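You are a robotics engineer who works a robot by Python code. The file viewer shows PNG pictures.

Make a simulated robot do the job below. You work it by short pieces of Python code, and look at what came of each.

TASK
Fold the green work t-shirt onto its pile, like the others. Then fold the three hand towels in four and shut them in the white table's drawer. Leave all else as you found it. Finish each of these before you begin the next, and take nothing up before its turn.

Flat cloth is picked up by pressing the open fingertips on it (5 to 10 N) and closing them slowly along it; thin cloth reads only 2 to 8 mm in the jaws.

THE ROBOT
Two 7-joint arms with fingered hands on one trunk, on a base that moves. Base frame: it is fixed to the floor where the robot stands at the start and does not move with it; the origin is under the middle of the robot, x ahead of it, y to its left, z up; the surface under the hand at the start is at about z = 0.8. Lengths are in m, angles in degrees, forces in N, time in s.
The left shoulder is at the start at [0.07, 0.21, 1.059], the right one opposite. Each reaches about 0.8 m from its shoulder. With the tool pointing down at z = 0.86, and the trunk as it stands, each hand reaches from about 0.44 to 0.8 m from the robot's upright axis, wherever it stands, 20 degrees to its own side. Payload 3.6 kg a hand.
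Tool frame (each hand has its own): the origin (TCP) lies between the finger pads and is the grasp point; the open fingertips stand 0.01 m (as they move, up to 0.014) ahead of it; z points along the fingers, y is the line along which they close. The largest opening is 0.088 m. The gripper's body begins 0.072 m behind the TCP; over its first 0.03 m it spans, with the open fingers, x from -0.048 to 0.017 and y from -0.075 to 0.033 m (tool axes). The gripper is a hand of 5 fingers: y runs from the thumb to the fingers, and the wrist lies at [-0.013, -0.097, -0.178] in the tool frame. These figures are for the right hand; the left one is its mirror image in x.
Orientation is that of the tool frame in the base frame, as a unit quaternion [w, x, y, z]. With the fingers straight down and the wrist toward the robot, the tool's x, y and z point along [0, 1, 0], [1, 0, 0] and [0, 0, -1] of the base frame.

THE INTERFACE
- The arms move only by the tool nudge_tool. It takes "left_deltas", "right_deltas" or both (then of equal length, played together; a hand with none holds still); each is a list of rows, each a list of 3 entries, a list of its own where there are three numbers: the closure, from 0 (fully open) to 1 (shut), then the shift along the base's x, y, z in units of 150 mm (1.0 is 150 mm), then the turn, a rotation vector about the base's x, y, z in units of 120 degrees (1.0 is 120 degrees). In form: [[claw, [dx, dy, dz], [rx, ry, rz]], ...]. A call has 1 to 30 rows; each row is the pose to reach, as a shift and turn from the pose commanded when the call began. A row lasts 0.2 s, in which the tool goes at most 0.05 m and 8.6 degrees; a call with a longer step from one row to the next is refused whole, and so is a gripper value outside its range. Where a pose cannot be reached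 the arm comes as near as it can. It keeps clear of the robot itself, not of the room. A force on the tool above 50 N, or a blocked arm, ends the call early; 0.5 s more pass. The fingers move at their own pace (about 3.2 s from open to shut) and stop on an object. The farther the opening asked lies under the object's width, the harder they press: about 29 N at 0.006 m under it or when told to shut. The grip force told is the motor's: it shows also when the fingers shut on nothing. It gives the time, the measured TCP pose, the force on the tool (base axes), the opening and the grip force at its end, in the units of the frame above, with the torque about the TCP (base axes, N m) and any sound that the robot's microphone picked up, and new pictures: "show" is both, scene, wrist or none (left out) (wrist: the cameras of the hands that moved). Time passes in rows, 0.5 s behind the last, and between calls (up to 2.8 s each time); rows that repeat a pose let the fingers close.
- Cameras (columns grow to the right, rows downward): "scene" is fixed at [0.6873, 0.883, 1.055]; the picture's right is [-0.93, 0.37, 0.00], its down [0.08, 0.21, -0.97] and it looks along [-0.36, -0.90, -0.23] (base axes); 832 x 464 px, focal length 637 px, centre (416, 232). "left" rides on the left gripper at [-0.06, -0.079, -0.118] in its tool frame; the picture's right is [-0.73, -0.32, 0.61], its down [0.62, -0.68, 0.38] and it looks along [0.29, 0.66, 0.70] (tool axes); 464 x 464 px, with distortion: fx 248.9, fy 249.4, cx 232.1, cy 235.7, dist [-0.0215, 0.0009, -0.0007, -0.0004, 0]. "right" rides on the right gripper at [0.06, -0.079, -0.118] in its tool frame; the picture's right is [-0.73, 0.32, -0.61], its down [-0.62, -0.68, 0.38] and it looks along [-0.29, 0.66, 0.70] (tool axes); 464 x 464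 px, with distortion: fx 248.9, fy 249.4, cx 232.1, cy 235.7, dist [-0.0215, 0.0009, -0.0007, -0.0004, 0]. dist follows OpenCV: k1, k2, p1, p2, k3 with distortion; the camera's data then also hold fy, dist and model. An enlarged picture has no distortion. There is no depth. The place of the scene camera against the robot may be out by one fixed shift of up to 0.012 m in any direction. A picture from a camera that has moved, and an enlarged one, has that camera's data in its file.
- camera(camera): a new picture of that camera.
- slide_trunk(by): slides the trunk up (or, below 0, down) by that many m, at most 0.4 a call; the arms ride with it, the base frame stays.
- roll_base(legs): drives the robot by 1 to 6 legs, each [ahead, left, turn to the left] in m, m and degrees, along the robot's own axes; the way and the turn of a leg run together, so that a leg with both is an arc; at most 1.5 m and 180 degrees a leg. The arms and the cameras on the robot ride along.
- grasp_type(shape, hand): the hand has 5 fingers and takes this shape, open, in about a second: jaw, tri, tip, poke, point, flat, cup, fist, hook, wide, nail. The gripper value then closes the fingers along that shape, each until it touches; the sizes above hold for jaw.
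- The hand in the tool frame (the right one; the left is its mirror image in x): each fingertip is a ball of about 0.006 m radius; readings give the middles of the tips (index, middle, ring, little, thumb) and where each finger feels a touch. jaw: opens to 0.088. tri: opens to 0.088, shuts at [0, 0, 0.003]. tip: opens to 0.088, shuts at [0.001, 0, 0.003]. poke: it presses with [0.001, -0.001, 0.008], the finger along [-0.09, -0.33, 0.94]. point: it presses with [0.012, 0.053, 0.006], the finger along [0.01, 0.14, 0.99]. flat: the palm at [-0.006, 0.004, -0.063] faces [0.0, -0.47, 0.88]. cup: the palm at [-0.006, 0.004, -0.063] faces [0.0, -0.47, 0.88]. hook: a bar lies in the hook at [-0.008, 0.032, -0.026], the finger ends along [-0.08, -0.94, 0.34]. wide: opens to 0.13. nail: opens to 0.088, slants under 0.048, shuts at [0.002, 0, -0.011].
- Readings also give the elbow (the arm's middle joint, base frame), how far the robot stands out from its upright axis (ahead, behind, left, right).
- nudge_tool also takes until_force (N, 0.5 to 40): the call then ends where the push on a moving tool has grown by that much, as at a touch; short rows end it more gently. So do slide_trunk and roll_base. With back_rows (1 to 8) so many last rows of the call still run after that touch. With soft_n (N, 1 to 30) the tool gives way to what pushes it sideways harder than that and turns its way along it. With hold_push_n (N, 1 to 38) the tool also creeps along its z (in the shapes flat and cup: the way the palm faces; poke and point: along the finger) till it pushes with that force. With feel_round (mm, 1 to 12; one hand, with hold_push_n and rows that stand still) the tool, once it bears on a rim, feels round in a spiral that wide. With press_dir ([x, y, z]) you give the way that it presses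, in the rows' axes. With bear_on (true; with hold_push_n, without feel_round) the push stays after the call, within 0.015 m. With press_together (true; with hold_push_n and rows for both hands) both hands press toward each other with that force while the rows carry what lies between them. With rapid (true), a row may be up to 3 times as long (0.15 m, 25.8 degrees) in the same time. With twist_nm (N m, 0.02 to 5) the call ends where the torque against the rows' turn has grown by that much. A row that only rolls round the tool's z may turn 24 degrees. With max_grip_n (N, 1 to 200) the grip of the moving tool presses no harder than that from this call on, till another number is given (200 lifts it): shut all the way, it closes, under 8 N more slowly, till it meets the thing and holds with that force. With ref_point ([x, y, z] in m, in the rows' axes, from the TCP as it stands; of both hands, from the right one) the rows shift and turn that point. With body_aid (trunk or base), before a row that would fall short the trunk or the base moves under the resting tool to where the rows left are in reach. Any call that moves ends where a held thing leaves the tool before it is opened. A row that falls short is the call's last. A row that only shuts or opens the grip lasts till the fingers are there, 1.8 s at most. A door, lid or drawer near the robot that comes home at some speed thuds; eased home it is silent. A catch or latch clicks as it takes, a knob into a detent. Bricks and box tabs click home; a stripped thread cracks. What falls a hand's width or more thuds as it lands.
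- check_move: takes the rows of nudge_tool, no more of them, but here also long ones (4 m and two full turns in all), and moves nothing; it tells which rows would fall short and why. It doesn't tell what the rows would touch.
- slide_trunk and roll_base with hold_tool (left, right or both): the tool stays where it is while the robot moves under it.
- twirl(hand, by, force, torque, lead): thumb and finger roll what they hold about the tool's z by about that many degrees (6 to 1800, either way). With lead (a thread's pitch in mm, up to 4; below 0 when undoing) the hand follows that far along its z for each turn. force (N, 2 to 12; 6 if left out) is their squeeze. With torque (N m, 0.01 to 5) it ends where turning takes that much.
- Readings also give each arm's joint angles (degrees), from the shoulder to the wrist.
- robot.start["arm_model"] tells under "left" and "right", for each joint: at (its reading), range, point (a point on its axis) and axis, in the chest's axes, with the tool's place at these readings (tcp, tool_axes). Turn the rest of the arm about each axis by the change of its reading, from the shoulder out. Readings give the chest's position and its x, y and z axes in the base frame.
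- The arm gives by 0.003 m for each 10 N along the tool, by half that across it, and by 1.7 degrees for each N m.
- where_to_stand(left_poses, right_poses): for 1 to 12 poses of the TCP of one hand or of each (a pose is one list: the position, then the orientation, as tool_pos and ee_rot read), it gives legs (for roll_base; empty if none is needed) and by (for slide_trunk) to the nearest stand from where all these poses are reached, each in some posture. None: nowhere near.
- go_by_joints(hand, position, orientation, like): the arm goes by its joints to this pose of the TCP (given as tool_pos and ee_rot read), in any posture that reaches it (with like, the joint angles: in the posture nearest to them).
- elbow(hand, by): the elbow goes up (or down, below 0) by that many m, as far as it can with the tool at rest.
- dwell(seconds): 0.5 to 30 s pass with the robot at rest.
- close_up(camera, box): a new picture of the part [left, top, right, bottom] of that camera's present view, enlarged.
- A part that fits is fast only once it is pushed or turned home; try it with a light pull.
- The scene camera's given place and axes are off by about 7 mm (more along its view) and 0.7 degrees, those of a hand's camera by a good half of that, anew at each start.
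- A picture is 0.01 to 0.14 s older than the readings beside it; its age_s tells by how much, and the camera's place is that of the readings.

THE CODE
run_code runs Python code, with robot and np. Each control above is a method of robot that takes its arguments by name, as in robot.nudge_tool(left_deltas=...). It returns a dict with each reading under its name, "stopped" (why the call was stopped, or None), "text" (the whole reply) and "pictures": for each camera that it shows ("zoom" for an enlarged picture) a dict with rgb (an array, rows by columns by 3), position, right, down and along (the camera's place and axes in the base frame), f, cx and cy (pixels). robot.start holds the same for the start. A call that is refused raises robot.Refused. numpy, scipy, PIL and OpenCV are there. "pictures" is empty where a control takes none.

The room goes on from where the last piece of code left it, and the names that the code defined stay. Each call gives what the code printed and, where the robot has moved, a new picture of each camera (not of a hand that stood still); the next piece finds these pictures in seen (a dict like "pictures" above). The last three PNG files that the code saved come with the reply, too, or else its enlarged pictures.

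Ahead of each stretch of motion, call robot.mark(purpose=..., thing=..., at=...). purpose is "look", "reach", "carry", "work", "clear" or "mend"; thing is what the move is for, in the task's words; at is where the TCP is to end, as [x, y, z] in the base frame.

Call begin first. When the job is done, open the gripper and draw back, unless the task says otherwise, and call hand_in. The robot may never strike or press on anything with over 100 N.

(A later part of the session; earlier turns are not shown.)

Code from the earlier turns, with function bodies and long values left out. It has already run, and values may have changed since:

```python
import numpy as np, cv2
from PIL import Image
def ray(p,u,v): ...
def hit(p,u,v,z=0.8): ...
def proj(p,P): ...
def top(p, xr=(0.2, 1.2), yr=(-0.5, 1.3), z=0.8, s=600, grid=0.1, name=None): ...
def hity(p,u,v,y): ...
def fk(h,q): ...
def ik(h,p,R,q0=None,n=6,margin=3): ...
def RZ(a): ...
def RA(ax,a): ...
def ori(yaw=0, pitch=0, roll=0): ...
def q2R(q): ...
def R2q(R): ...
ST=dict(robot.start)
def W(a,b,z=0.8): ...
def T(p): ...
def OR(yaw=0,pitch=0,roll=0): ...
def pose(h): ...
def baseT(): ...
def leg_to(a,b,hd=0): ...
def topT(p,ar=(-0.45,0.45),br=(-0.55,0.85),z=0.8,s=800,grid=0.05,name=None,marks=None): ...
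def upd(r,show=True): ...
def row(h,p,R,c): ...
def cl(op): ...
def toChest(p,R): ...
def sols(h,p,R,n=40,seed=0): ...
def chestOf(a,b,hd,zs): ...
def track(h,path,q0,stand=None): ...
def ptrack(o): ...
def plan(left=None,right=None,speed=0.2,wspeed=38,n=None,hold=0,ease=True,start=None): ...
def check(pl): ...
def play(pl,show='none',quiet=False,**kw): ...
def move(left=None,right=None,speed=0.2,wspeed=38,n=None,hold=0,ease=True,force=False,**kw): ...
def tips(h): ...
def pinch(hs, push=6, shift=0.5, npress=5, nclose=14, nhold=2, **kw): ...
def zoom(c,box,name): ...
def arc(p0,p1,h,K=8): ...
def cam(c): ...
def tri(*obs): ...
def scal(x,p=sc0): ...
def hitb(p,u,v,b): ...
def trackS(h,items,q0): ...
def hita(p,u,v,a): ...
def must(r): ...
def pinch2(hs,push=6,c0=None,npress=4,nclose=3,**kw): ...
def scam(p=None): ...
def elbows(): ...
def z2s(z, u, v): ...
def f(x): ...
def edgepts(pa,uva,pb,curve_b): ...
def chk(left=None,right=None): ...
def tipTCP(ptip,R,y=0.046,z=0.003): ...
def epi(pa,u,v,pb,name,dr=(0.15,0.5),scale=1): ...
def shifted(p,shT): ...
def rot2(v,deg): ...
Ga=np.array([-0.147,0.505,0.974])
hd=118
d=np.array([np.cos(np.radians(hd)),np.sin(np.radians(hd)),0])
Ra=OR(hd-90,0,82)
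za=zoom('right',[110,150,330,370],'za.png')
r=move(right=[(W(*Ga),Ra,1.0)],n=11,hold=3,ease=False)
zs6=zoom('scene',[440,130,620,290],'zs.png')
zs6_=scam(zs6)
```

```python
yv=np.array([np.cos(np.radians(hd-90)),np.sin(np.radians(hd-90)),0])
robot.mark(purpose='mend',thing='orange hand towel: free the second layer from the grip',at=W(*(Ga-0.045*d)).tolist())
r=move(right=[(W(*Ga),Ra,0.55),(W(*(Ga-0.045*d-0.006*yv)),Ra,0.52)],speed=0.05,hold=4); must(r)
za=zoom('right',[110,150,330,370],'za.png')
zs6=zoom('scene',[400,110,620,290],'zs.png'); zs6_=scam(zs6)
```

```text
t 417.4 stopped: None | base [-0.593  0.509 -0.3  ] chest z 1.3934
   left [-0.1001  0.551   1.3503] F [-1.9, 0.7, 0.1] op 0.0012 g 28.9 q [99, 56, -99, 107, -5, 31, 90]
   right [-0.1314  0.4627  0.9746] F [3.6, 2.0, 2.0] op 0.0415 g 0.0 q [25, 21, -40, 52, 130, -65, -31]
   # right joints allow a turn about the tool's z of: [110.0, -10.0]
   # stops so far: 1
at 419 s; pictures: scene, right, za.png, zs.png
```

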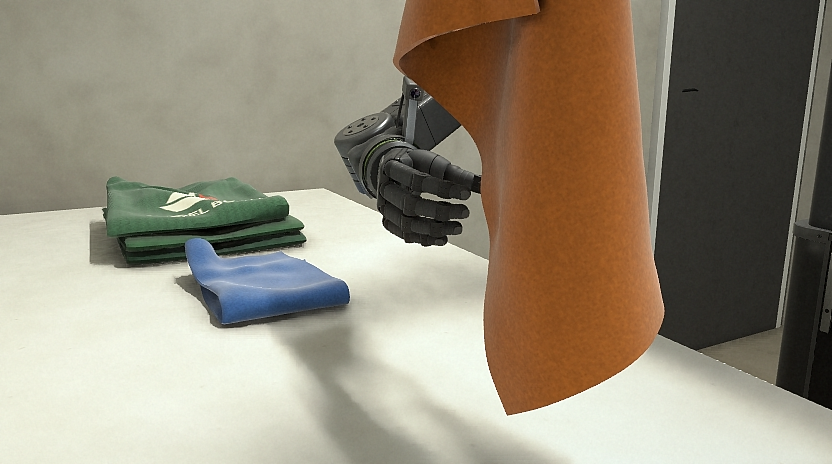

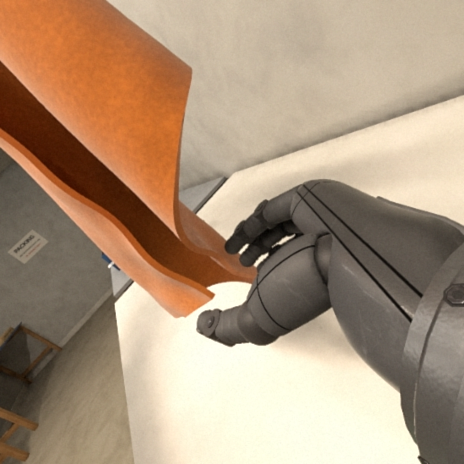

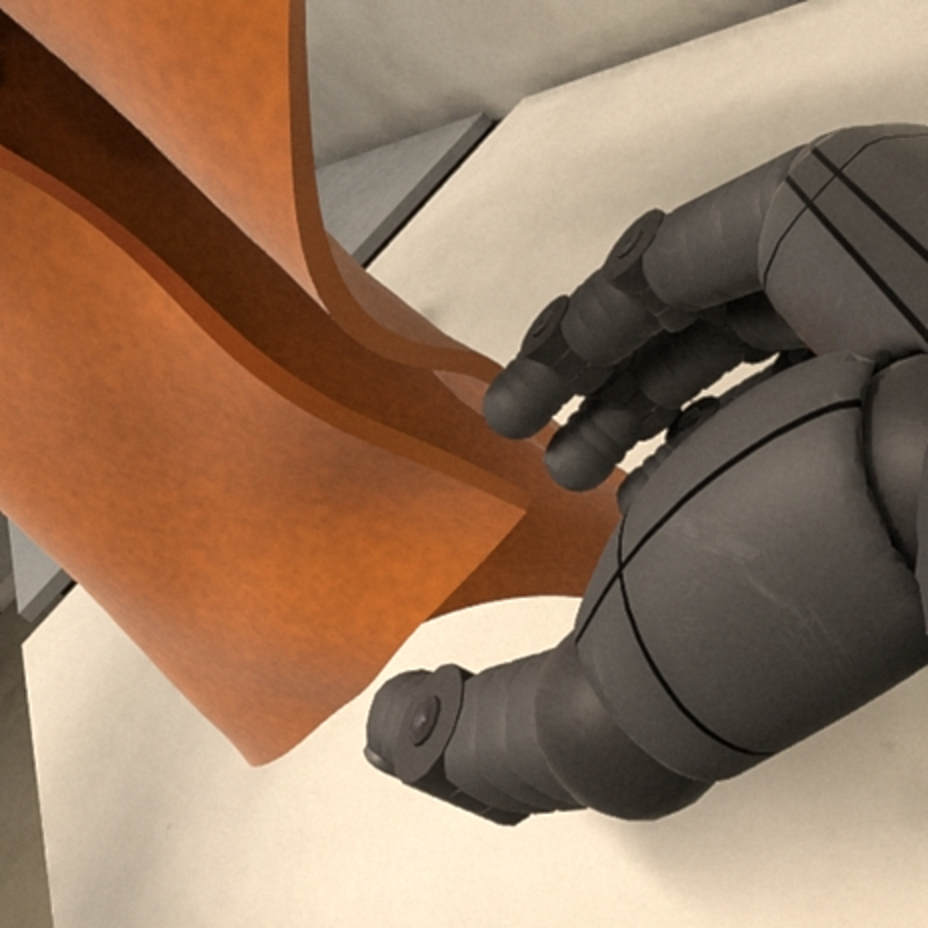

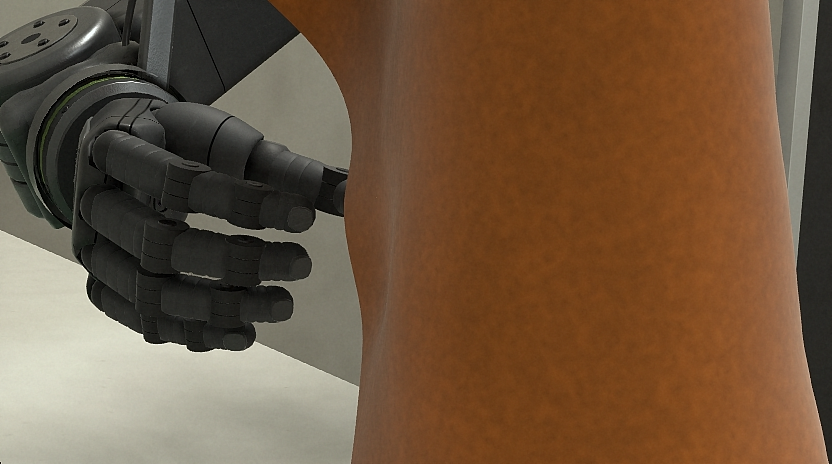

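```python
pR,RR=pose('right')
def tool(pT): return (RR.T@(W(*pT)-pR)).round(4)
cv=[(270,0),(305,38),(335,75),(350,110),(352,160),(345,210),(348,250),(360,310),(362,360),(355,420),(352,464)]
for r in edgepts(za,[(u/2,v/2) for u,v in [(298,10),(298,100),(305,200),(325,290),(360,335),(400,355),(450,358),(490,372)]],zs6_,cv): print(r,tool(r[0]))
for uv,zq in [((527,503),0.963),((475,565),0.957),((425,620),0.951),((360,695),0.944)]:
    q=T(hit(za,uv[0]/2,uv[1]/2,zq)); print('edge',q.round(3),tool(q))
print(ST['right_fingertips'])
zq=[robot.close_up(camera='right',box=[110,150,330,370])['pictures']['zoom'] for k in range(4)]
Image.fromarray(np.vstack([np.hstack([zq[2*i+j]['rgb'] for j in range(2)]) for i in range(2)])).save('zz.png')
```

```text
(array([-0.0725,  0.5259,  1.045 ]), [0.1, 0.1]) [0.0736 0.0818 0.0178]
(array([-0.0853,  0.5241,  1.0337]), [0.0, 0.1]) [0.063  0.0696 0.0238]
(array([-0.1001,  0.5159,  1.0212]), [0.1, 0.2]) [0.0506 0.0527 0.0253]
(array([-0.1123,  0.5027,  1.0103]), [0.2, 0.3]) [0.039  0.0357 0.0211]
(array([-0.1137,  0.5018,  1.0005]), [0.2, 0.2]) [0.0293 0.0341 0.0223]
(array([-0.1104,  0.5052,  0.9914]), [0.2, 0.2]) [0.0205 0.0386 0.025 ]
(array([-0.1001,  0.5212,  0.9777]), [0.0, 0.1]) [0.0082 0.0552 0.036 ]
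(array([-0.0899,  0.5436,  0.9596]), [0.0, 0.1]) [-0.0077  0.0748  0.0533]
edge [-0.118  0.485  0.963] [-0.0096  0.0227  0.0149]
edge [-0.13   0.497  0.957] [-0.0133  0.0172  0.0318]
edge [-0.143  0.51   0.951] [-0.0169  0.0121  0.0498]
edge [-0.162  0.524  0.944] [-0.0208  0.0022  0.0724]
[[0.0057, 0.0268, 0.0032], [-0.0094, 0.0269, 0.0026], [-0.0226, 0.028, 0.0001], [-0.0352, 0.029, -0.0097], [0.0, -0.0267, 0.0025]]
at 423 s; pictures: zz.png
```

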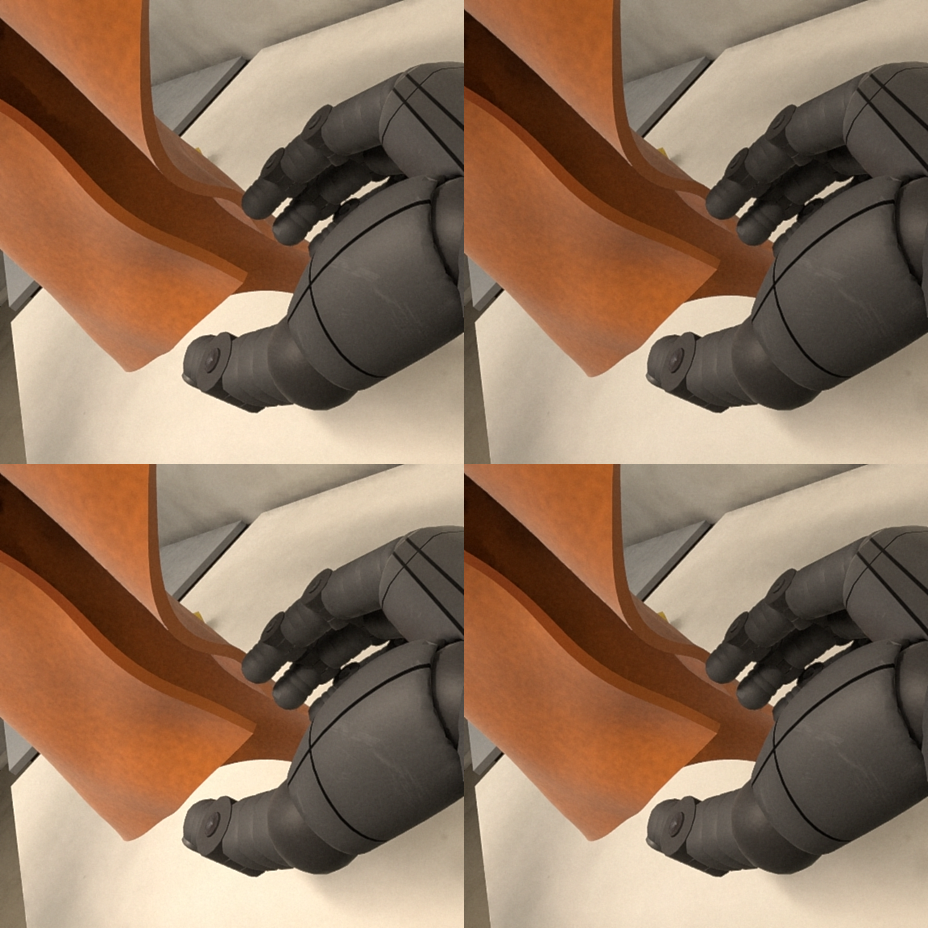

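```python
P1=pR+RR@np.array([-0.001,0.004,0.016]); P2=pR+RR@np.array([-0.001,-0.003,0.040])
robot.mark(purpose='reach',thing='orange hand towel, first corner',at=P2.tolist())
r=move(right=[(P1,Ra,0.54),(P2,Ra,0.56)],speed=0.035,hold=1); must(r)
za=zoom('right',[150,180,310,340],'za.png')
zs6=zoom('scene',[400,110,620,290],'zs.png'); zs6_=scam(zs6)
```

```text
t 425.1 stopped: None | base [-0.593  0.509 -0.3  ] chest z 1.3925
   left [-0.1     0.551   1.3503] F [-1.8, 0.1, -0.6] op 0.0012 g 29.1 q [100, 56, -99, 107, -5, 31, 90]
   right [-0.1524  0.496   0.9674] F [4.5, 1.8, 1.5] op 0.0384 g 0.1 q [22, 20, -43, 58, 131, -58, -30]
   # right joints allow a turn about the tool's z of: [120.0, -20.0]
   # stops so far: 1
at 426 s; pictures: scene, right, za.png, zs.png
```

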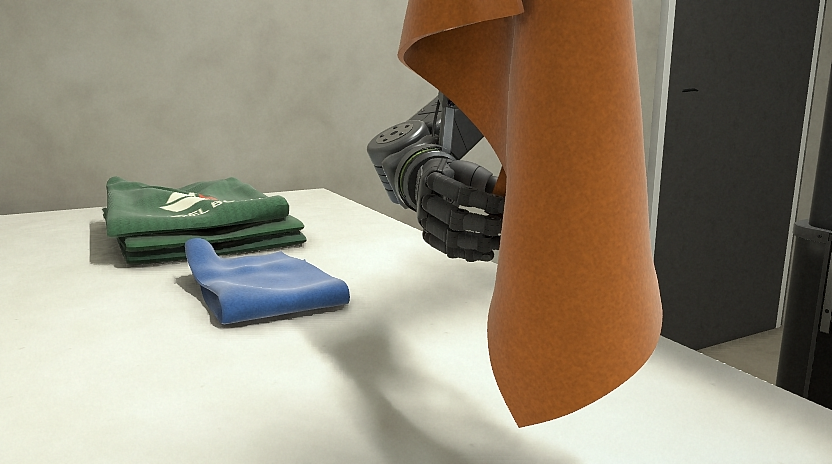

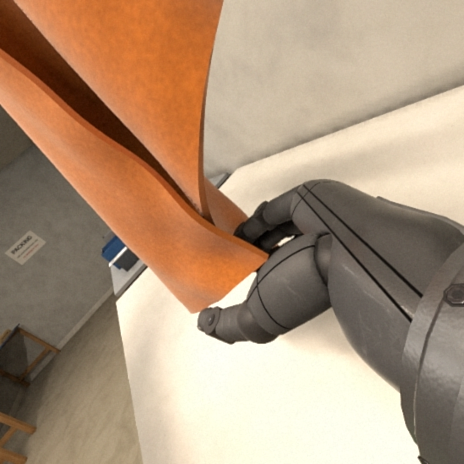

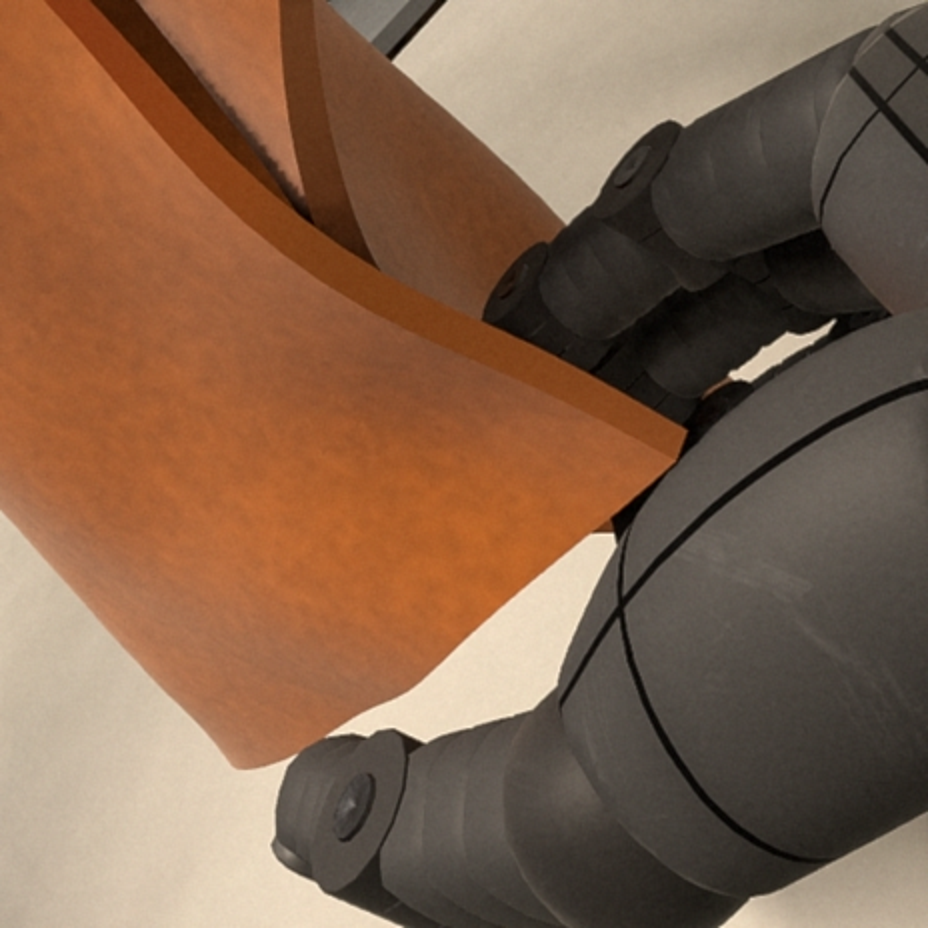

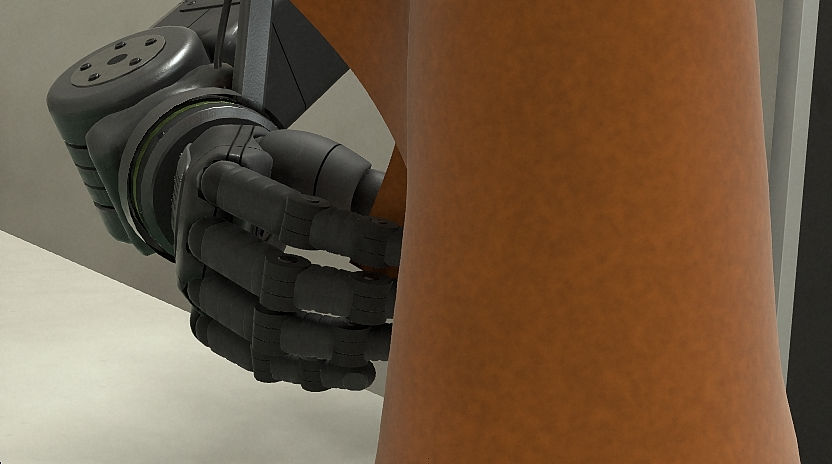

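```python
pR,RR=pose('right')
cv=[(290,0),(322,35),(350,70),(378,108),(395,140),(405,175),(415,220),(420,280)]
for r in edgepts(za,[(u/2,v/2) for u,v in [(300,10),(303,80),(315,150),(335,215),(365,258)]],zs6_,cv): print(r,tool(r[0]))
print('A',tri((za,683/2,442/2),(zs6_,358,268)))
for r in edgepts(za,[(u/2,v/2) for u,v in [(683,442),(560,372),(430,310),(300,245),(220,180)]],zs6_,[(358,268),(372,212),(385,175),(397,142)]): print('A long',r,tool(r[0]))
print(ST['right_fingertips'], proj(za,pR)*2)
```

```text
(array([-0.1406,  0.4431,  1.0292]), [2.6, 1.0]) [ 0.0539 -0.0144 -0.0604]
(array([-0.147 ,  0.433 ,  1.0283]), [2.8, 0.9]) [ 0.0521 -0.0248 -0.0662]
(array([-0.1518,  0.425 ,  1.0275]), [0.8, 0.2]) [ 0.0507 -0.0328 -0.0708]
(array([-0.1361,  0.4839,  1.0075]), [0.0, 0.1]) [ 0.0372  0.0086 -0.0237]
(array([-0.1643,  0.3883,  1.0345]), [0.0, 0.1]) [ 0.0538 -0.061  -0.0982]
A (array([-0.1265,  0.4851,  0.9627]), [4.4, 3.1])
A long (array([-0.1265,  0.4851,  0.9627]), [4.4, 3.1]) [-0.0076  0.0178 -0.0209]
A long (array([-0.1292,  0.4882,  0.9773]), [0.3, 0.2]) [ 0.0074  0.0168 -0.019 ]
A long (array([-0.1343,  0.4891,  0.9923]), [0.0, 0.1]) [ 0.0227  0.0127 -0.0179]
A long (array([-0.1356,  0.4954,  1.0029]), [12.2, 8.4]) [ 0.034   0.0145 -0.0133]
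A long (array([-0.1315,  0.5057,  1.0076]), [31.3, 23.1]) [ 0.0397  0.0229 -0.0068]
[[0.0052, 0.0249, 0.003], [-0.0088, 0.0252, 0.003], [-0.0232, 0.0266, -0.0005], [-0.0342, 0.0273, -0.0098], [-0.0002, -0.0258, 0.0026]] [447.60757447 590.55935832]
at 426 s; pictures: none, as the robot has not moved
```

```python
r=move(right=[(pR+RR@np.array([0.002,0.006,-0.001]),Ra,1.0)],n=8,hold=3,ease=False); must(r)
zb=zoom('right',[150,180,310,340],'zb.png')
zs6=zoom('scene',[400,110,620,290],'zs.png')
print(ST['right_fingertips'])
```

```text
t 429.4 stopped: None | base [-0.593  0.509 -0.3  ] chest z 1.3925
   left [-0.1001  0.5511  1.3503] F [-1.7, 0.1, 0.0] op 0.0012 g 29.4 q [100, 56, -99, 107, -5, 31, 90]
   right [-0.1471  0.4986  0.9699] F [4.2, 2.0, 2.0] op 0.0044 g 29.8 q [23, 19, -43, 56, 130, -59, -30]
   # right joints allow a turn about the tool's z of: [120.0, -20.0]
   # stops so far: 1
[[0.005, 0.0096, 0.0024], [-0.0096, 0.0085, 0.0018], [-0.0221, 0.0043, 0.0003], [-0.0362, 0.0063, -0.0101], [-0.0004, -0.0026, -0.0001]]
at 430 s; pictures: scene, right, zb.png, zs.png
```

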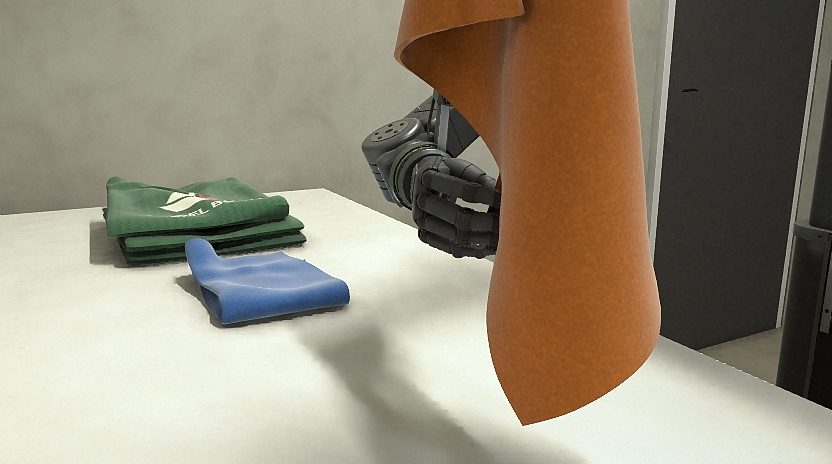

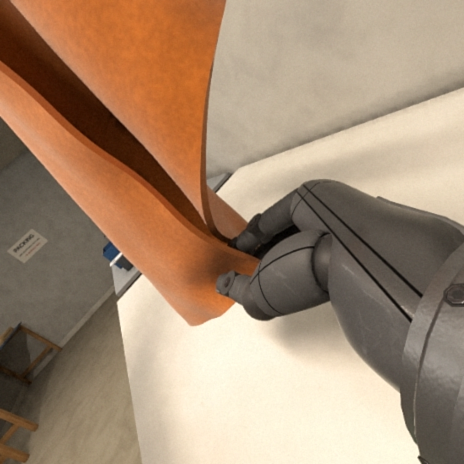

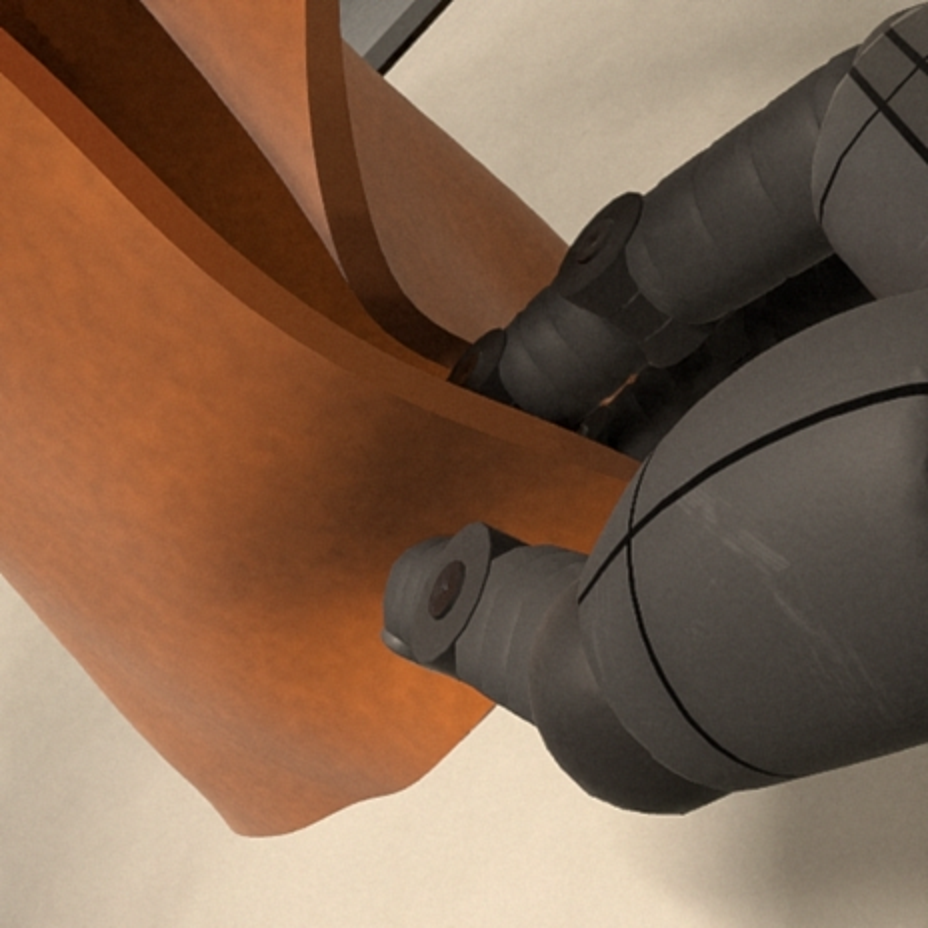

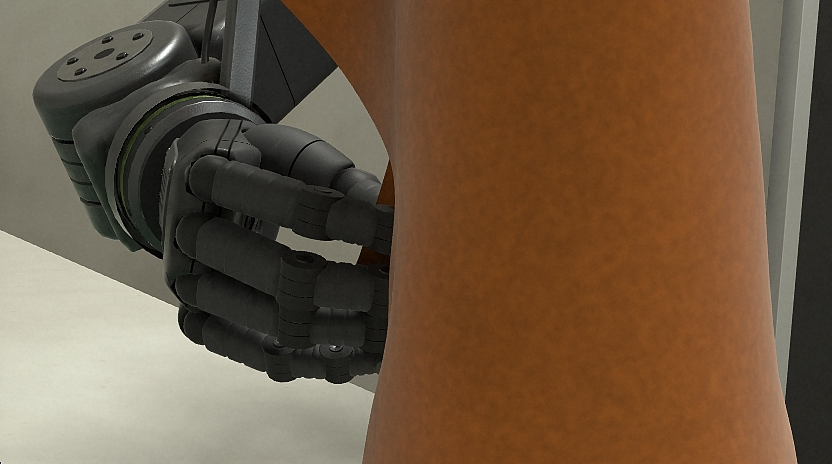

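```python
bc=0.505
Lw=[(W(-0.115,0.59,1.335),OR(-58,38,2),None),(W(-0.15,0.655,1.25),OR(-28,22,-10),None),(W(-0.19,bc+0.19,1.14),OR(-8,8,-18),None)]
Rw=[(W(-0.155,0.44,1.03),OR(25,0,66),None),(W(-0.175,0.36,1.10),OR(17,3,40),None),(W(-0.19,bc-0.19,1.14),OR(8,8,13),None)]
pl=plan(left=Lw,right=Rw,speed=0.14,wspeed=30)
print([round(float(np.linalg.norm(a[0]-b[0])),3) for a,b in zip(pl['left'],pl['right'])])
for h in ('left','right'): print(h); ptrack(track(h,[(x[0],x[1]) for x in pl[h][1::3]+pl[h][-1:]],ST[h+'_joint angles']))
ok=check(pl); print(ok)
if ok:
    robot.mark(purpose='work',thing='orange hand towel: spread it',at=Rw[-1][0].tolist())
    r=play(pl); must(r)
```

```text
[0.384, 0.377, 0.367, 0.357, 0.348, 0.341, 0.333, 0.327, 0.325, 0.327, 0.332, 0.339, 0.348, 0.358, 0.369, 0.376, 0.38]
left
     [ 97  58 -96 111 -16  25 102] margin 33 err 0.0 0.0
     [ 123   62 -124  124  -21    4  118] margin 20 err 0.0 0.0
     [ 105   72 -104  133   60  -22   40] margin 11 err 0.0 0.0
     [ 86  78 -91 140  49 -37  56] margin 4 err 0.0 0.0
     [ 70  81 -86 142  38 -41  69] margin 2 err 0.0 0.0
     [ 59  81 -83 141  30 -43  79] margin 3 err 0.0 0.0
     [ 55  81 -79 141  30 -43  78] margin 3 err 0.0 0.0
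right
     [ 19  21 -36  64 120 -58 -23] margin 23 err 0.0 0.0
     [ 15  32 -34  85 109 -51 -10] margin 30 err 0.0 0.0
     [ 12  46 -32 105  94 -43   8] margin 38 err 0.0 0.0
     [  8  59 -27 122  74 -41  28] margin 22 err 0.0 0.0
     [  8  68 -26 136  48 -48  52] margin 8 err 0.0 0.0
     [ 20  73 -39 143  33 -56  66] margin 1 err 0.0 0.0
     [ 27  76 -48 143  32 -55  69] margin 1 err 0.0 0.0
True
t 434.5 stopped: None | base [-0.593  0.509 -0.3  ] chest z 1.3917
   left [-0.1906  0.694   1.1399] F [-0.3, 0.4, 0.1] op 0.001 g 28.8 q [103, 79, -130, 142, 24, -40, 90]
   right [-0.1896  0.3132  1.1406] F [0.0, 0.6, -0.8] op 0.0043 g 28.8 q [26, 76, -47, 142, 33, -54, 68]
   # left joints allow a turn about the tool's z of: [20.0, -10.0]
   # right joints allow a turn about the tool's z of: [10.0, -30.0]
   # stops so far: 1
at 435 s; pictures: scene, right, left
```

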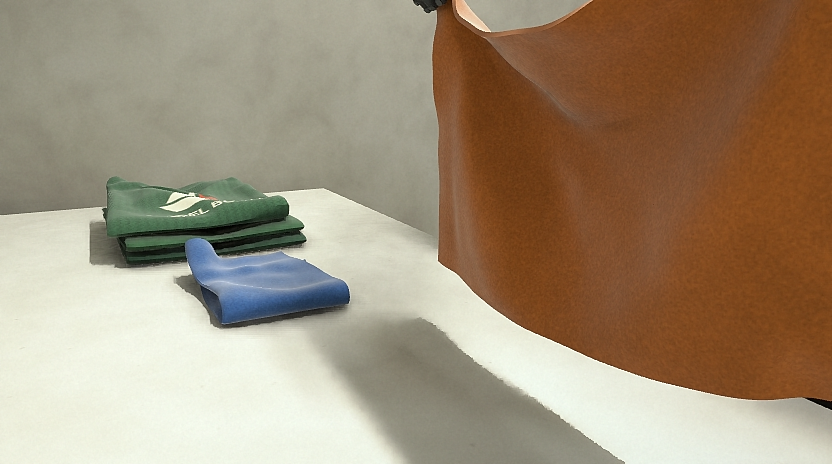

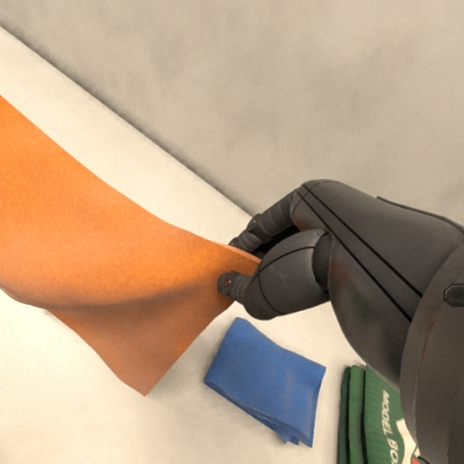

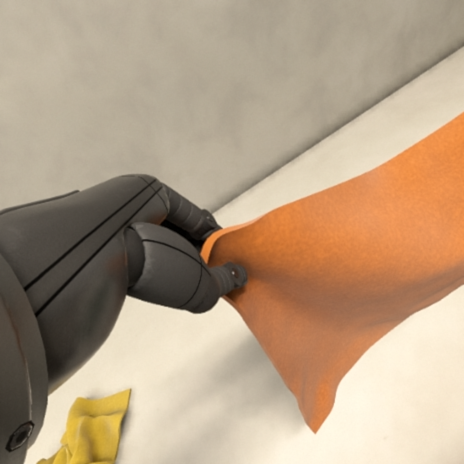

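```python
ps=scam(); pr=cam('right'); pl_=cam('left')
Image.fromarray(pr['rgb']).resize((928,928),Image.BICUBIC).save('r.png'); Image.fromarray(pl_['rgb']).resize((928,928),Image.BICUBIC).save('l.png'); Image.fromarray(ps['rgb']).save('s.png')
print('C',tri((ps,439,262),(pr,145,396)))
cv=[(455,8),(470,25),(495,33),(540,25),(565,15),(590,0)]
for r in edgepts(pr,[(240,252),(200,238),(150,213),(100,178),(50,138),(0,97)],ps,cv): print('top',r)
print('D',[T(hit(pl_,316,433,z)).round(3) for z in (0.86,0.87,0.88)])
```

```text
C (array([-0.1944,  0.2888,  0.8646]), [0.0, 0.1])
top (array([-0.1825,  0.3221,  1.1416]), [22.8, 15.1])
top (array([-0.174 ,  0.3463,  1.1326]), [9.3, 6.8])
top (array([-0.1623,  0.3863,  1.1185]), [0.2, 0.1])
top (array([-0.1502,  0.4422,  1.1023]), [0.0, 0.1])
top (array([-0.1459,  0.499 ,  1.0995]), [0.2, 0.1])
top (array([-0.1506,  0.5454,  1.1072]), [0.3, 0.2])
D [array([-0.227,  0.722,  0.86 ]), array([-0.229,  0.721,  0.87 ]), array([-0.23 ,  0.721,  0.88 ])]
at 437 s; pictures: r.png, l.png, s.png
```

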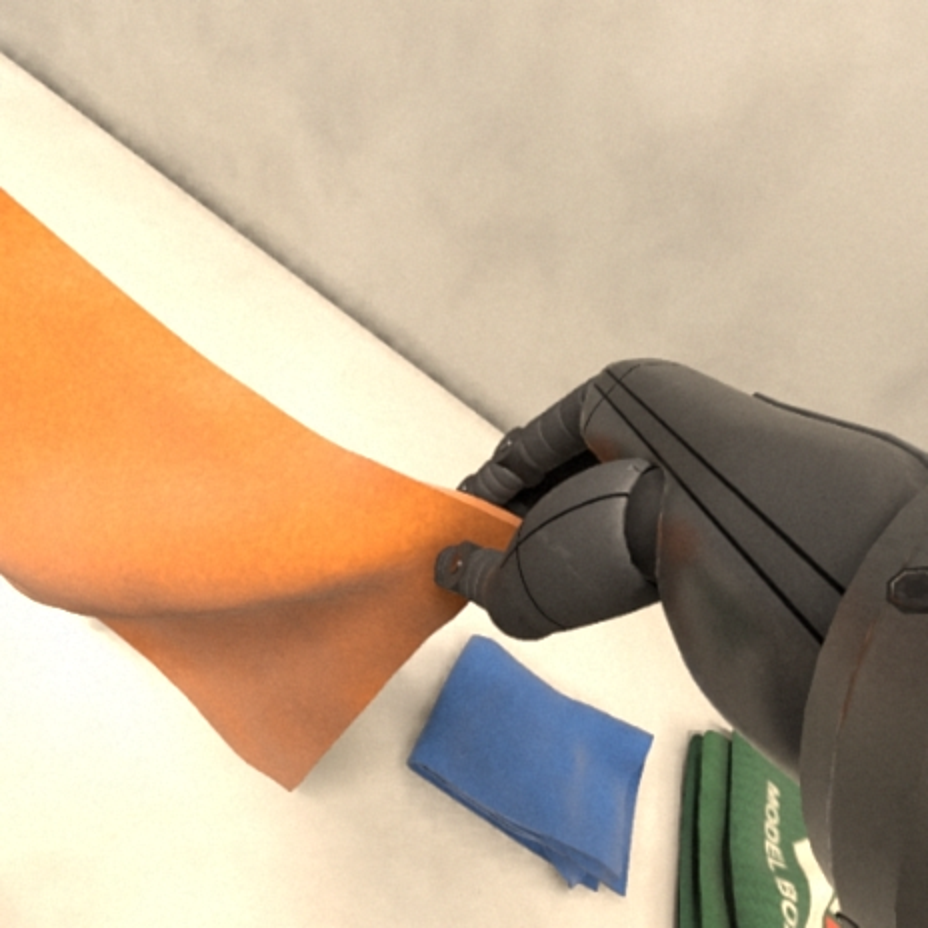

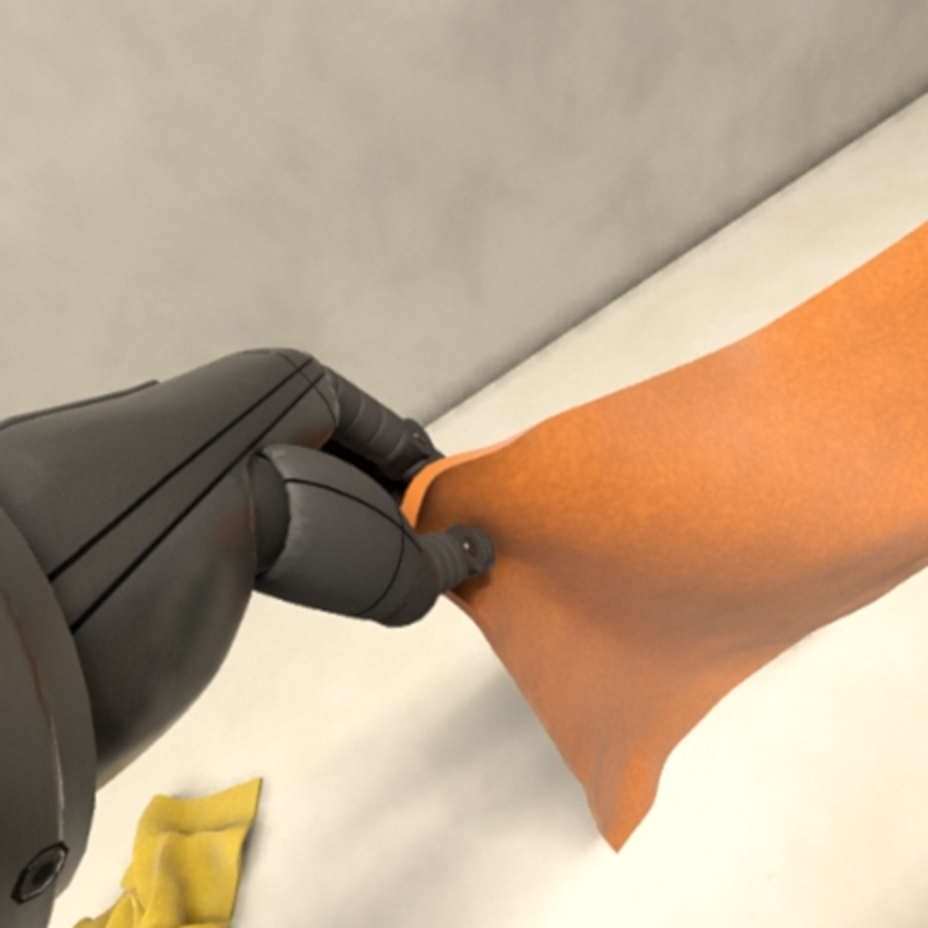

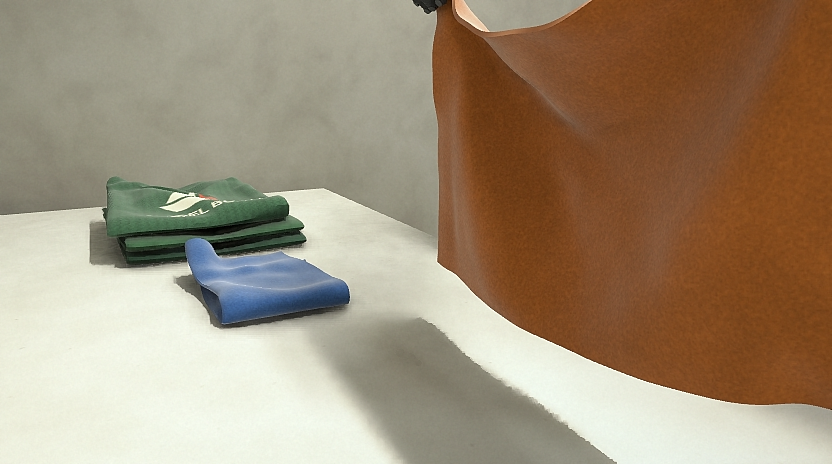

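```python
bl,br=0.707,0.303
pts=[(-0.185,1.08,10),(-0.125,1.025,15),(-0.05,0.96,22),(-0.01,0.905,27)]
Lw=[(W(a,bl,z),OR(-9,p,-16),None) for a,z,p in pts]; Rw=[(W(a,br,z),OR(8,p,12),None) for a,z,p in pts]
pl=plan(left=Lw,right=Rw,speed=0.11,wspeed=30)
ok=check(pl); print(ok)
if ok:
    robot.mark(purpose='work',thing='orange hand towel: lay it and fold it lengthwise',at=Rw[-1][0].tolist())
    r=play(pl); must(r)
```

```text
True
t 441.6 stopped: None | base [-0.593  0.509 -0.3  ] chest z 1.3926
   left [-0.009   0.7077  0.9056] F [-1.7, 0.4, 0.7] op 0.001 g 29.3 q [43, 41, -89, 67, -77, -19, 164]
   right [-0.0099  0.3037  0.9044] F [-0.3, 0.7, -0.8] op 0.0043 g 28.9 q [19, 32, -43, 70, -10, -5, 63]
   # left joints allow a turn about the tool's z of: [0.0, 0.0]
   # right joints allow a turn about the tool's z of: [180.0, -90.0]
   # stops so far: 1
at 442 s; pictures: scene, right, left
```

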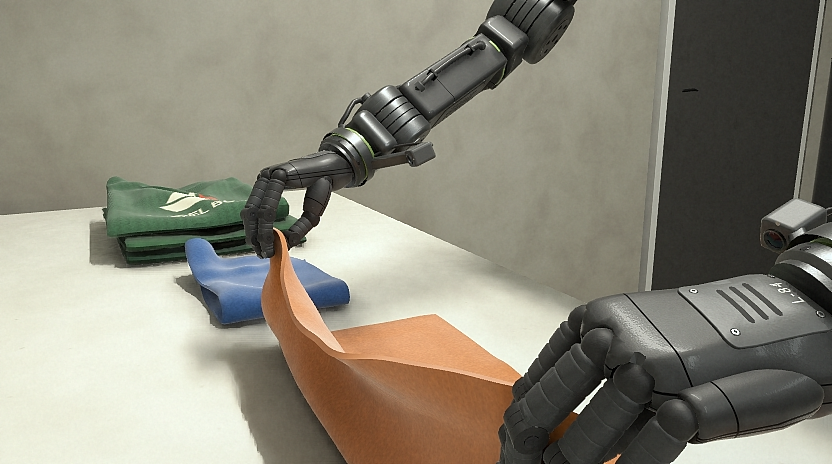

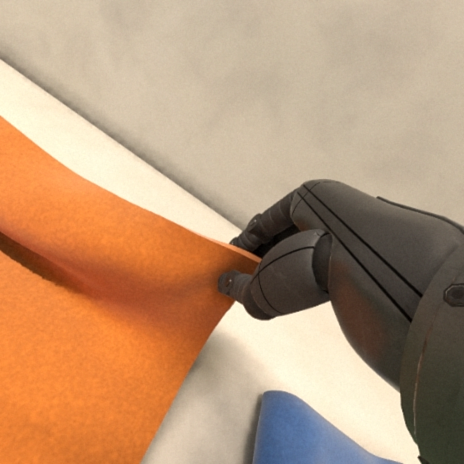

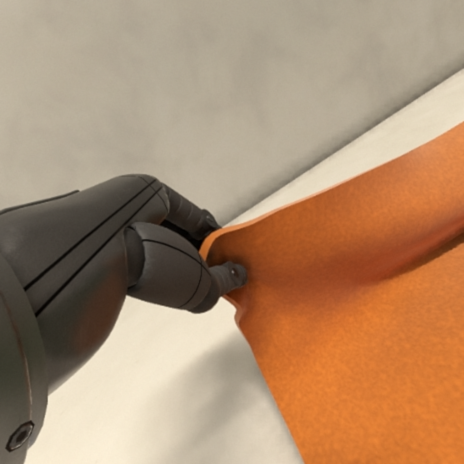

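```python
ps=scam()
print([T(hit(ps,u,v,0.804)).round(3) for u,v in [(436,315),(520,374),(332,331)]])
I=topT(ps,ar=(-0.35,0.15),br=(-0.05,0.75),z=0.804,s=1100,name='top.png')
```

```text
[array([-0.188,  0.293,  0.804]), array([-0.183,  0.459,  0.804]), array([-0.068,  0.281,  0.804])]
at 442 s; pictures: top.png
```

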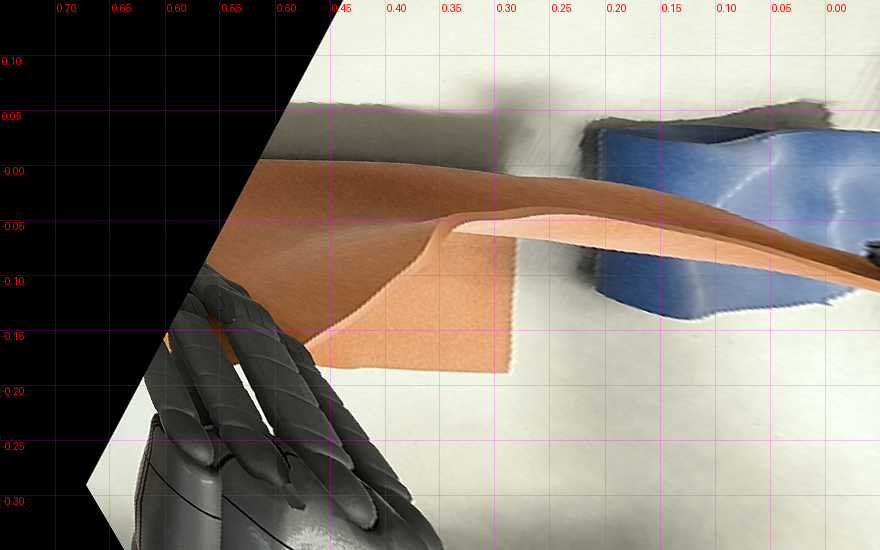

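```python
pr=cam('right')
cv=[(277,232),(283,260),(295,285),(315,315),(335,350),(360,358),(400,362),(450,370),(512,383)]
for r in edgepts(pr,[(240,250),(200,233),(150,210),(110,193),(70,170),(35,143),(0,117)],ps,cv): print('top',r)
pts=[(-0.06,0.905,27),(-0.115,0.89,27),(-0.15,0.858,27),(-0.163,0.83,27)]
Lw=[(W(a,bl+0.003,z),OR(-9,p,-16),None) for a,z,p in pts]; Rw=[(W(a,br-0.003,z),OR(8,p,12),None) for a,z,p in pts]
pl=plan(left=Lw,right=Rw,speed=0.08,wspeed=30); print(check(pl))
for h in ('left','right'): print(h); ptrack(track(h,[(x[0],x[1]) for x in pl[h][1::4]+pl[h][-1:]],ST[h+'_joint angles']))
print(elbows())
```

```text
top (array([-0.0081,  0.3089,  0.9257]), [0.4, 0.3])
top (array([-0.0037,  0.3342,  0.9178]), [0.1, 0.1])
top (array([0.0012, 0.3696, 0.9084]), [0.1, 0.0])
top (array([0.0027, 0.3988, 0.9008]), [0.2, 0.1])
top (array([0.0037, 0.4309, 0.8967]), [0.2, 0.1])
top (array([0.0067, 0.4635, 0.8962]), [0.3, 0.2])
top (array([0.0106, 0.4989, 0.8942]), [0.2, 0.2])
True
left
     [ 19  35 -45  71 -60   0 119] margin 53 err 0.0 0.0
     [  6  39 -39  83 -51  -3 106] margin 61 err 0.0 0.0
     [  7  45 -55  84 -90 -17 151] margin 21 err 0.0 0.1
     [ 17  45 -77  75 -92 -31 163] margin 9 err 0.0 0.1
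     [ 18  45 -80  75 -91 -32 163] margin 9 err 0.0 0.1
right
     [ 16  33 -41  73 -11  -6  63] margin 56 err 0.0 0.0
     [  2  35 -33  85 -15  -7  62] margin 58 err 0.0 0.0
     [ -9  30 -24  86 -20  -2  58] margin 53 err 0.0 0.0
     [-11  24 -19  78 -22   6  52] margin 47 err 0.0 0.0
     [-11  24 -19  78 -22   6  52] margin 47 err 0.0 0.0
{'left': [-0.35, 0.9, 1.21], 'right': [-0.42, 0.15, 1.14]}
at 442 s; pictures: scene
```

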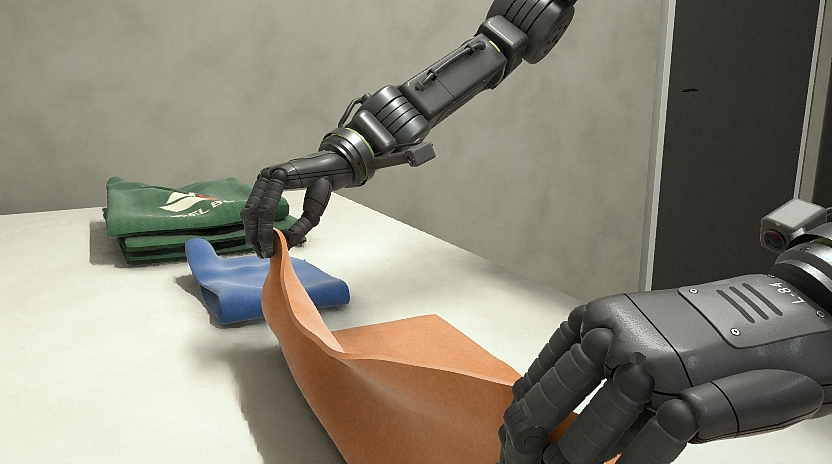

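```python
r=upd(robot.roll_base(legs=[leg_to(-0.48,0.509,0)])); must(r)
ps=scam()
I=topT(ps,ar=(-0.3,0.2),br=(-0.05,0.75),z=0.804,s=1100,name='top.png')
```

```text
t 443.7 stopped: None | base [-0.479  0.508  0.   ] chest z 1.3926
   left [0.1038 0.7119 0.9058] F [-1.3, 0.4, 0.3] op 0.001 g 29.2 q [43, 41, -89, 67, -78, -19, 166]
   right [0.1044 0.3074 0.905 ] F [-0.8, 0.2, -1.1] op 0.0043 g 29.5 q [19, 32, -43, 70, -10, -5, 63]
   # stops so far: 1
at 445 s; pictures: scene, right, left, top.png
```

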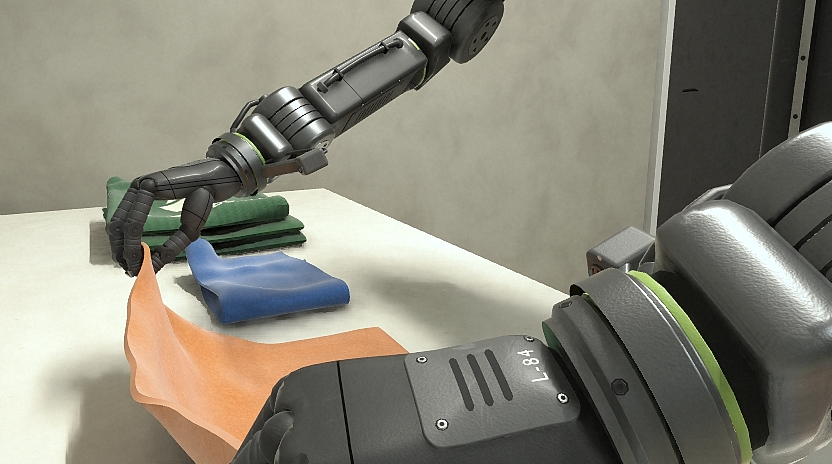

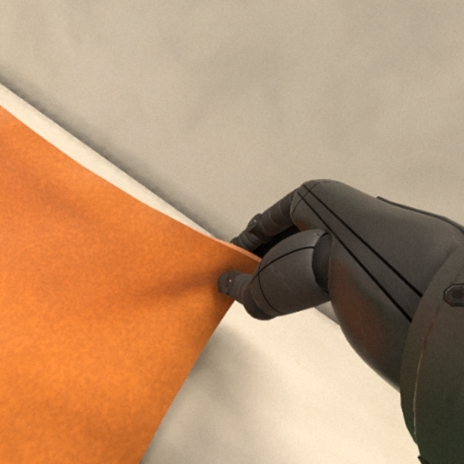

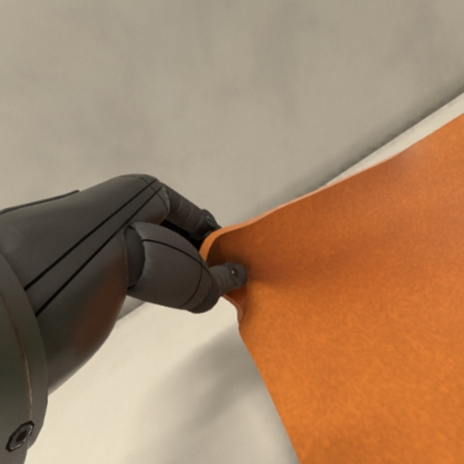

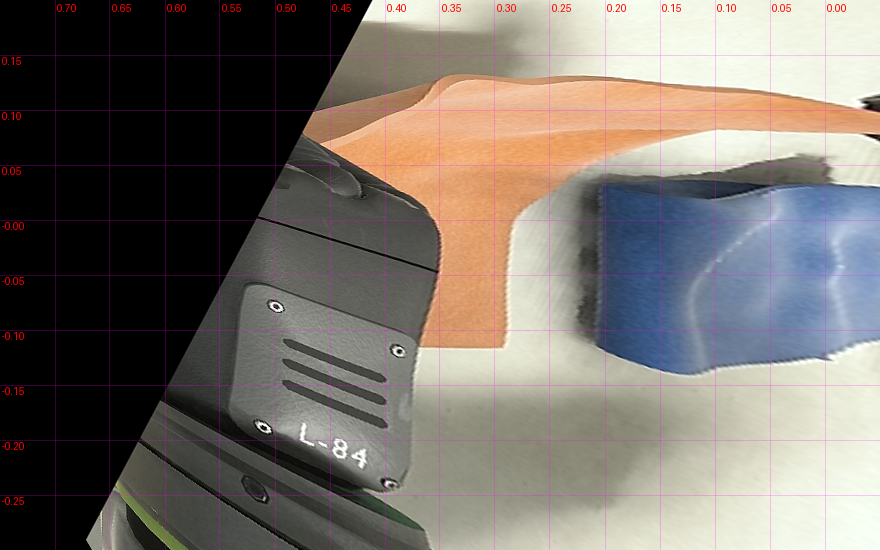

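```python
pts=[(0.035,0.912,27),(-0.045,0.893,27),(-0.087,0.856,27),(-0.093,0.831,27)]
Lw=[(W(a+0.003,0.714,z),OR(-12,p,-16),None) for a,z,p in pts]; Rw=[(W(a-0.002,0.306,z),OR(8,p,12),None) for a,z,p in pts]
pl=plan(left=Lw,right=Rw,speed=0.10,wspeed=30); ok=check(pl); print(ok)
if ok:
    r=play(pl); must(r)
```

```text
True
t 448.3 stopped: None | base [-0.479  0.508  0.   ] chest z 1.392
   left [-0.0896  0.7138  0.8314] F [-0.8, 0.5, 1.0] op 0.0012 g 29.4 q [25, 49, -96, 80, -86, -41, 163]
   right [-0.0947  0.3061  0.8313] F [-0.6, 0.9, -0.5] op 0.0043 g 28.6 q [-20, 22, -14, 84, -26, 8, 52]
   # left joints allow a turn about the tool's z of: [120.0, -150.0]
   # right joints allow a turn about the tool's z of: [50.0, -270.0]
   # stops so far: 1
at 448 s; pictures: scene, right, left
```

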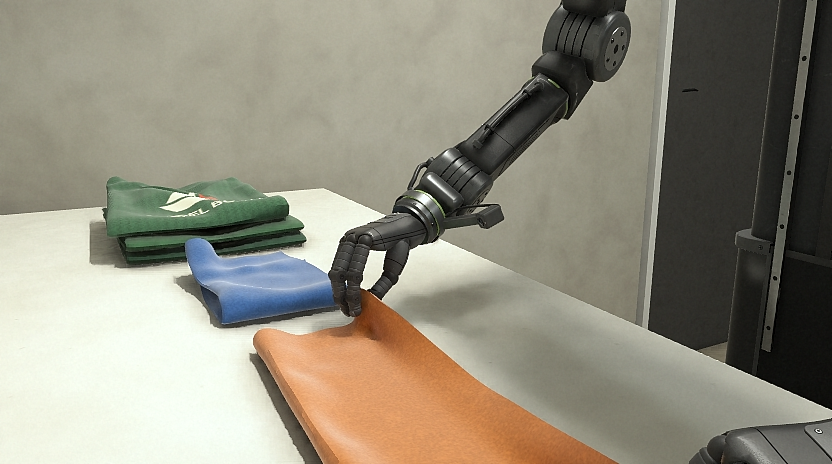

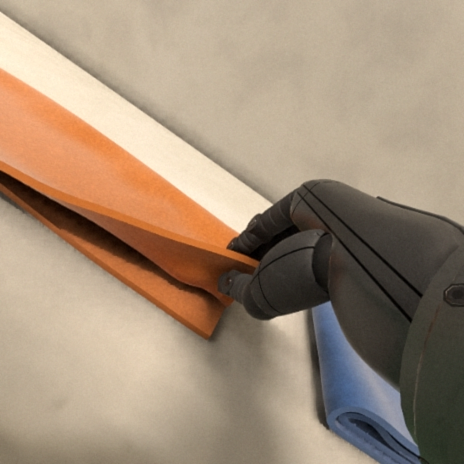

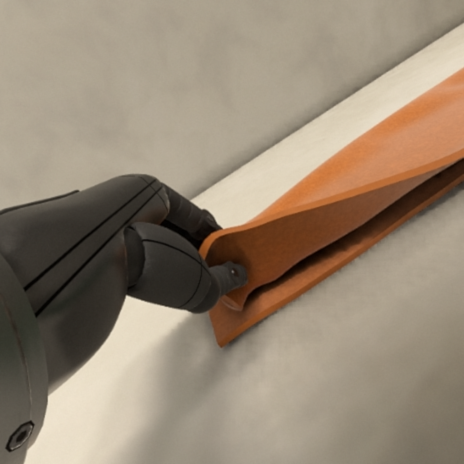

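```python
pr=cam('right'); pl_=cam('left'); ps=scam()
print('R',[T(hit(pr,u,v,0.802)).round(3) for u,v in [(210,338),(100,265),(0,197)]])
print('L',[T(hit(pl_,u,v,0.802)).round(3) for u,v in [(220,346),(330,270),(463,180)]])
print('top edge mid',[T(hit(ps,u,v,0.812)).round(3) for u,v in [(487,388),(550,425),(615,462)]])
print('fold',[T(hit(ps,u,v,0.812)).round(3) for u,v in [(254,343),(290,400),(325,462)]])
```

```text
R [array([-0.109,  0.295,  0.802]), array([-0.113,  0.373,  0.802]), array([-0.116,  0.442,  0.802])]
L [array([-0.092,  0.745,  0.802]), array([-0.096,  0.659,  0.802]), array([-0.103,  0.548,  0.802])]
top edge mid [array([-0.134,  0.48 ,  0.812]), array([-0.143,  0.551,  0.812]), array([-0.151,  0.609,  0.812])]
fold [array([0.017, 0.292, 0.812]), array([0.019, 0.422, 0.812]), array([0.022, 0.517, 0.812])]
at 448 s; pictures: none, as the robot has not moved
```

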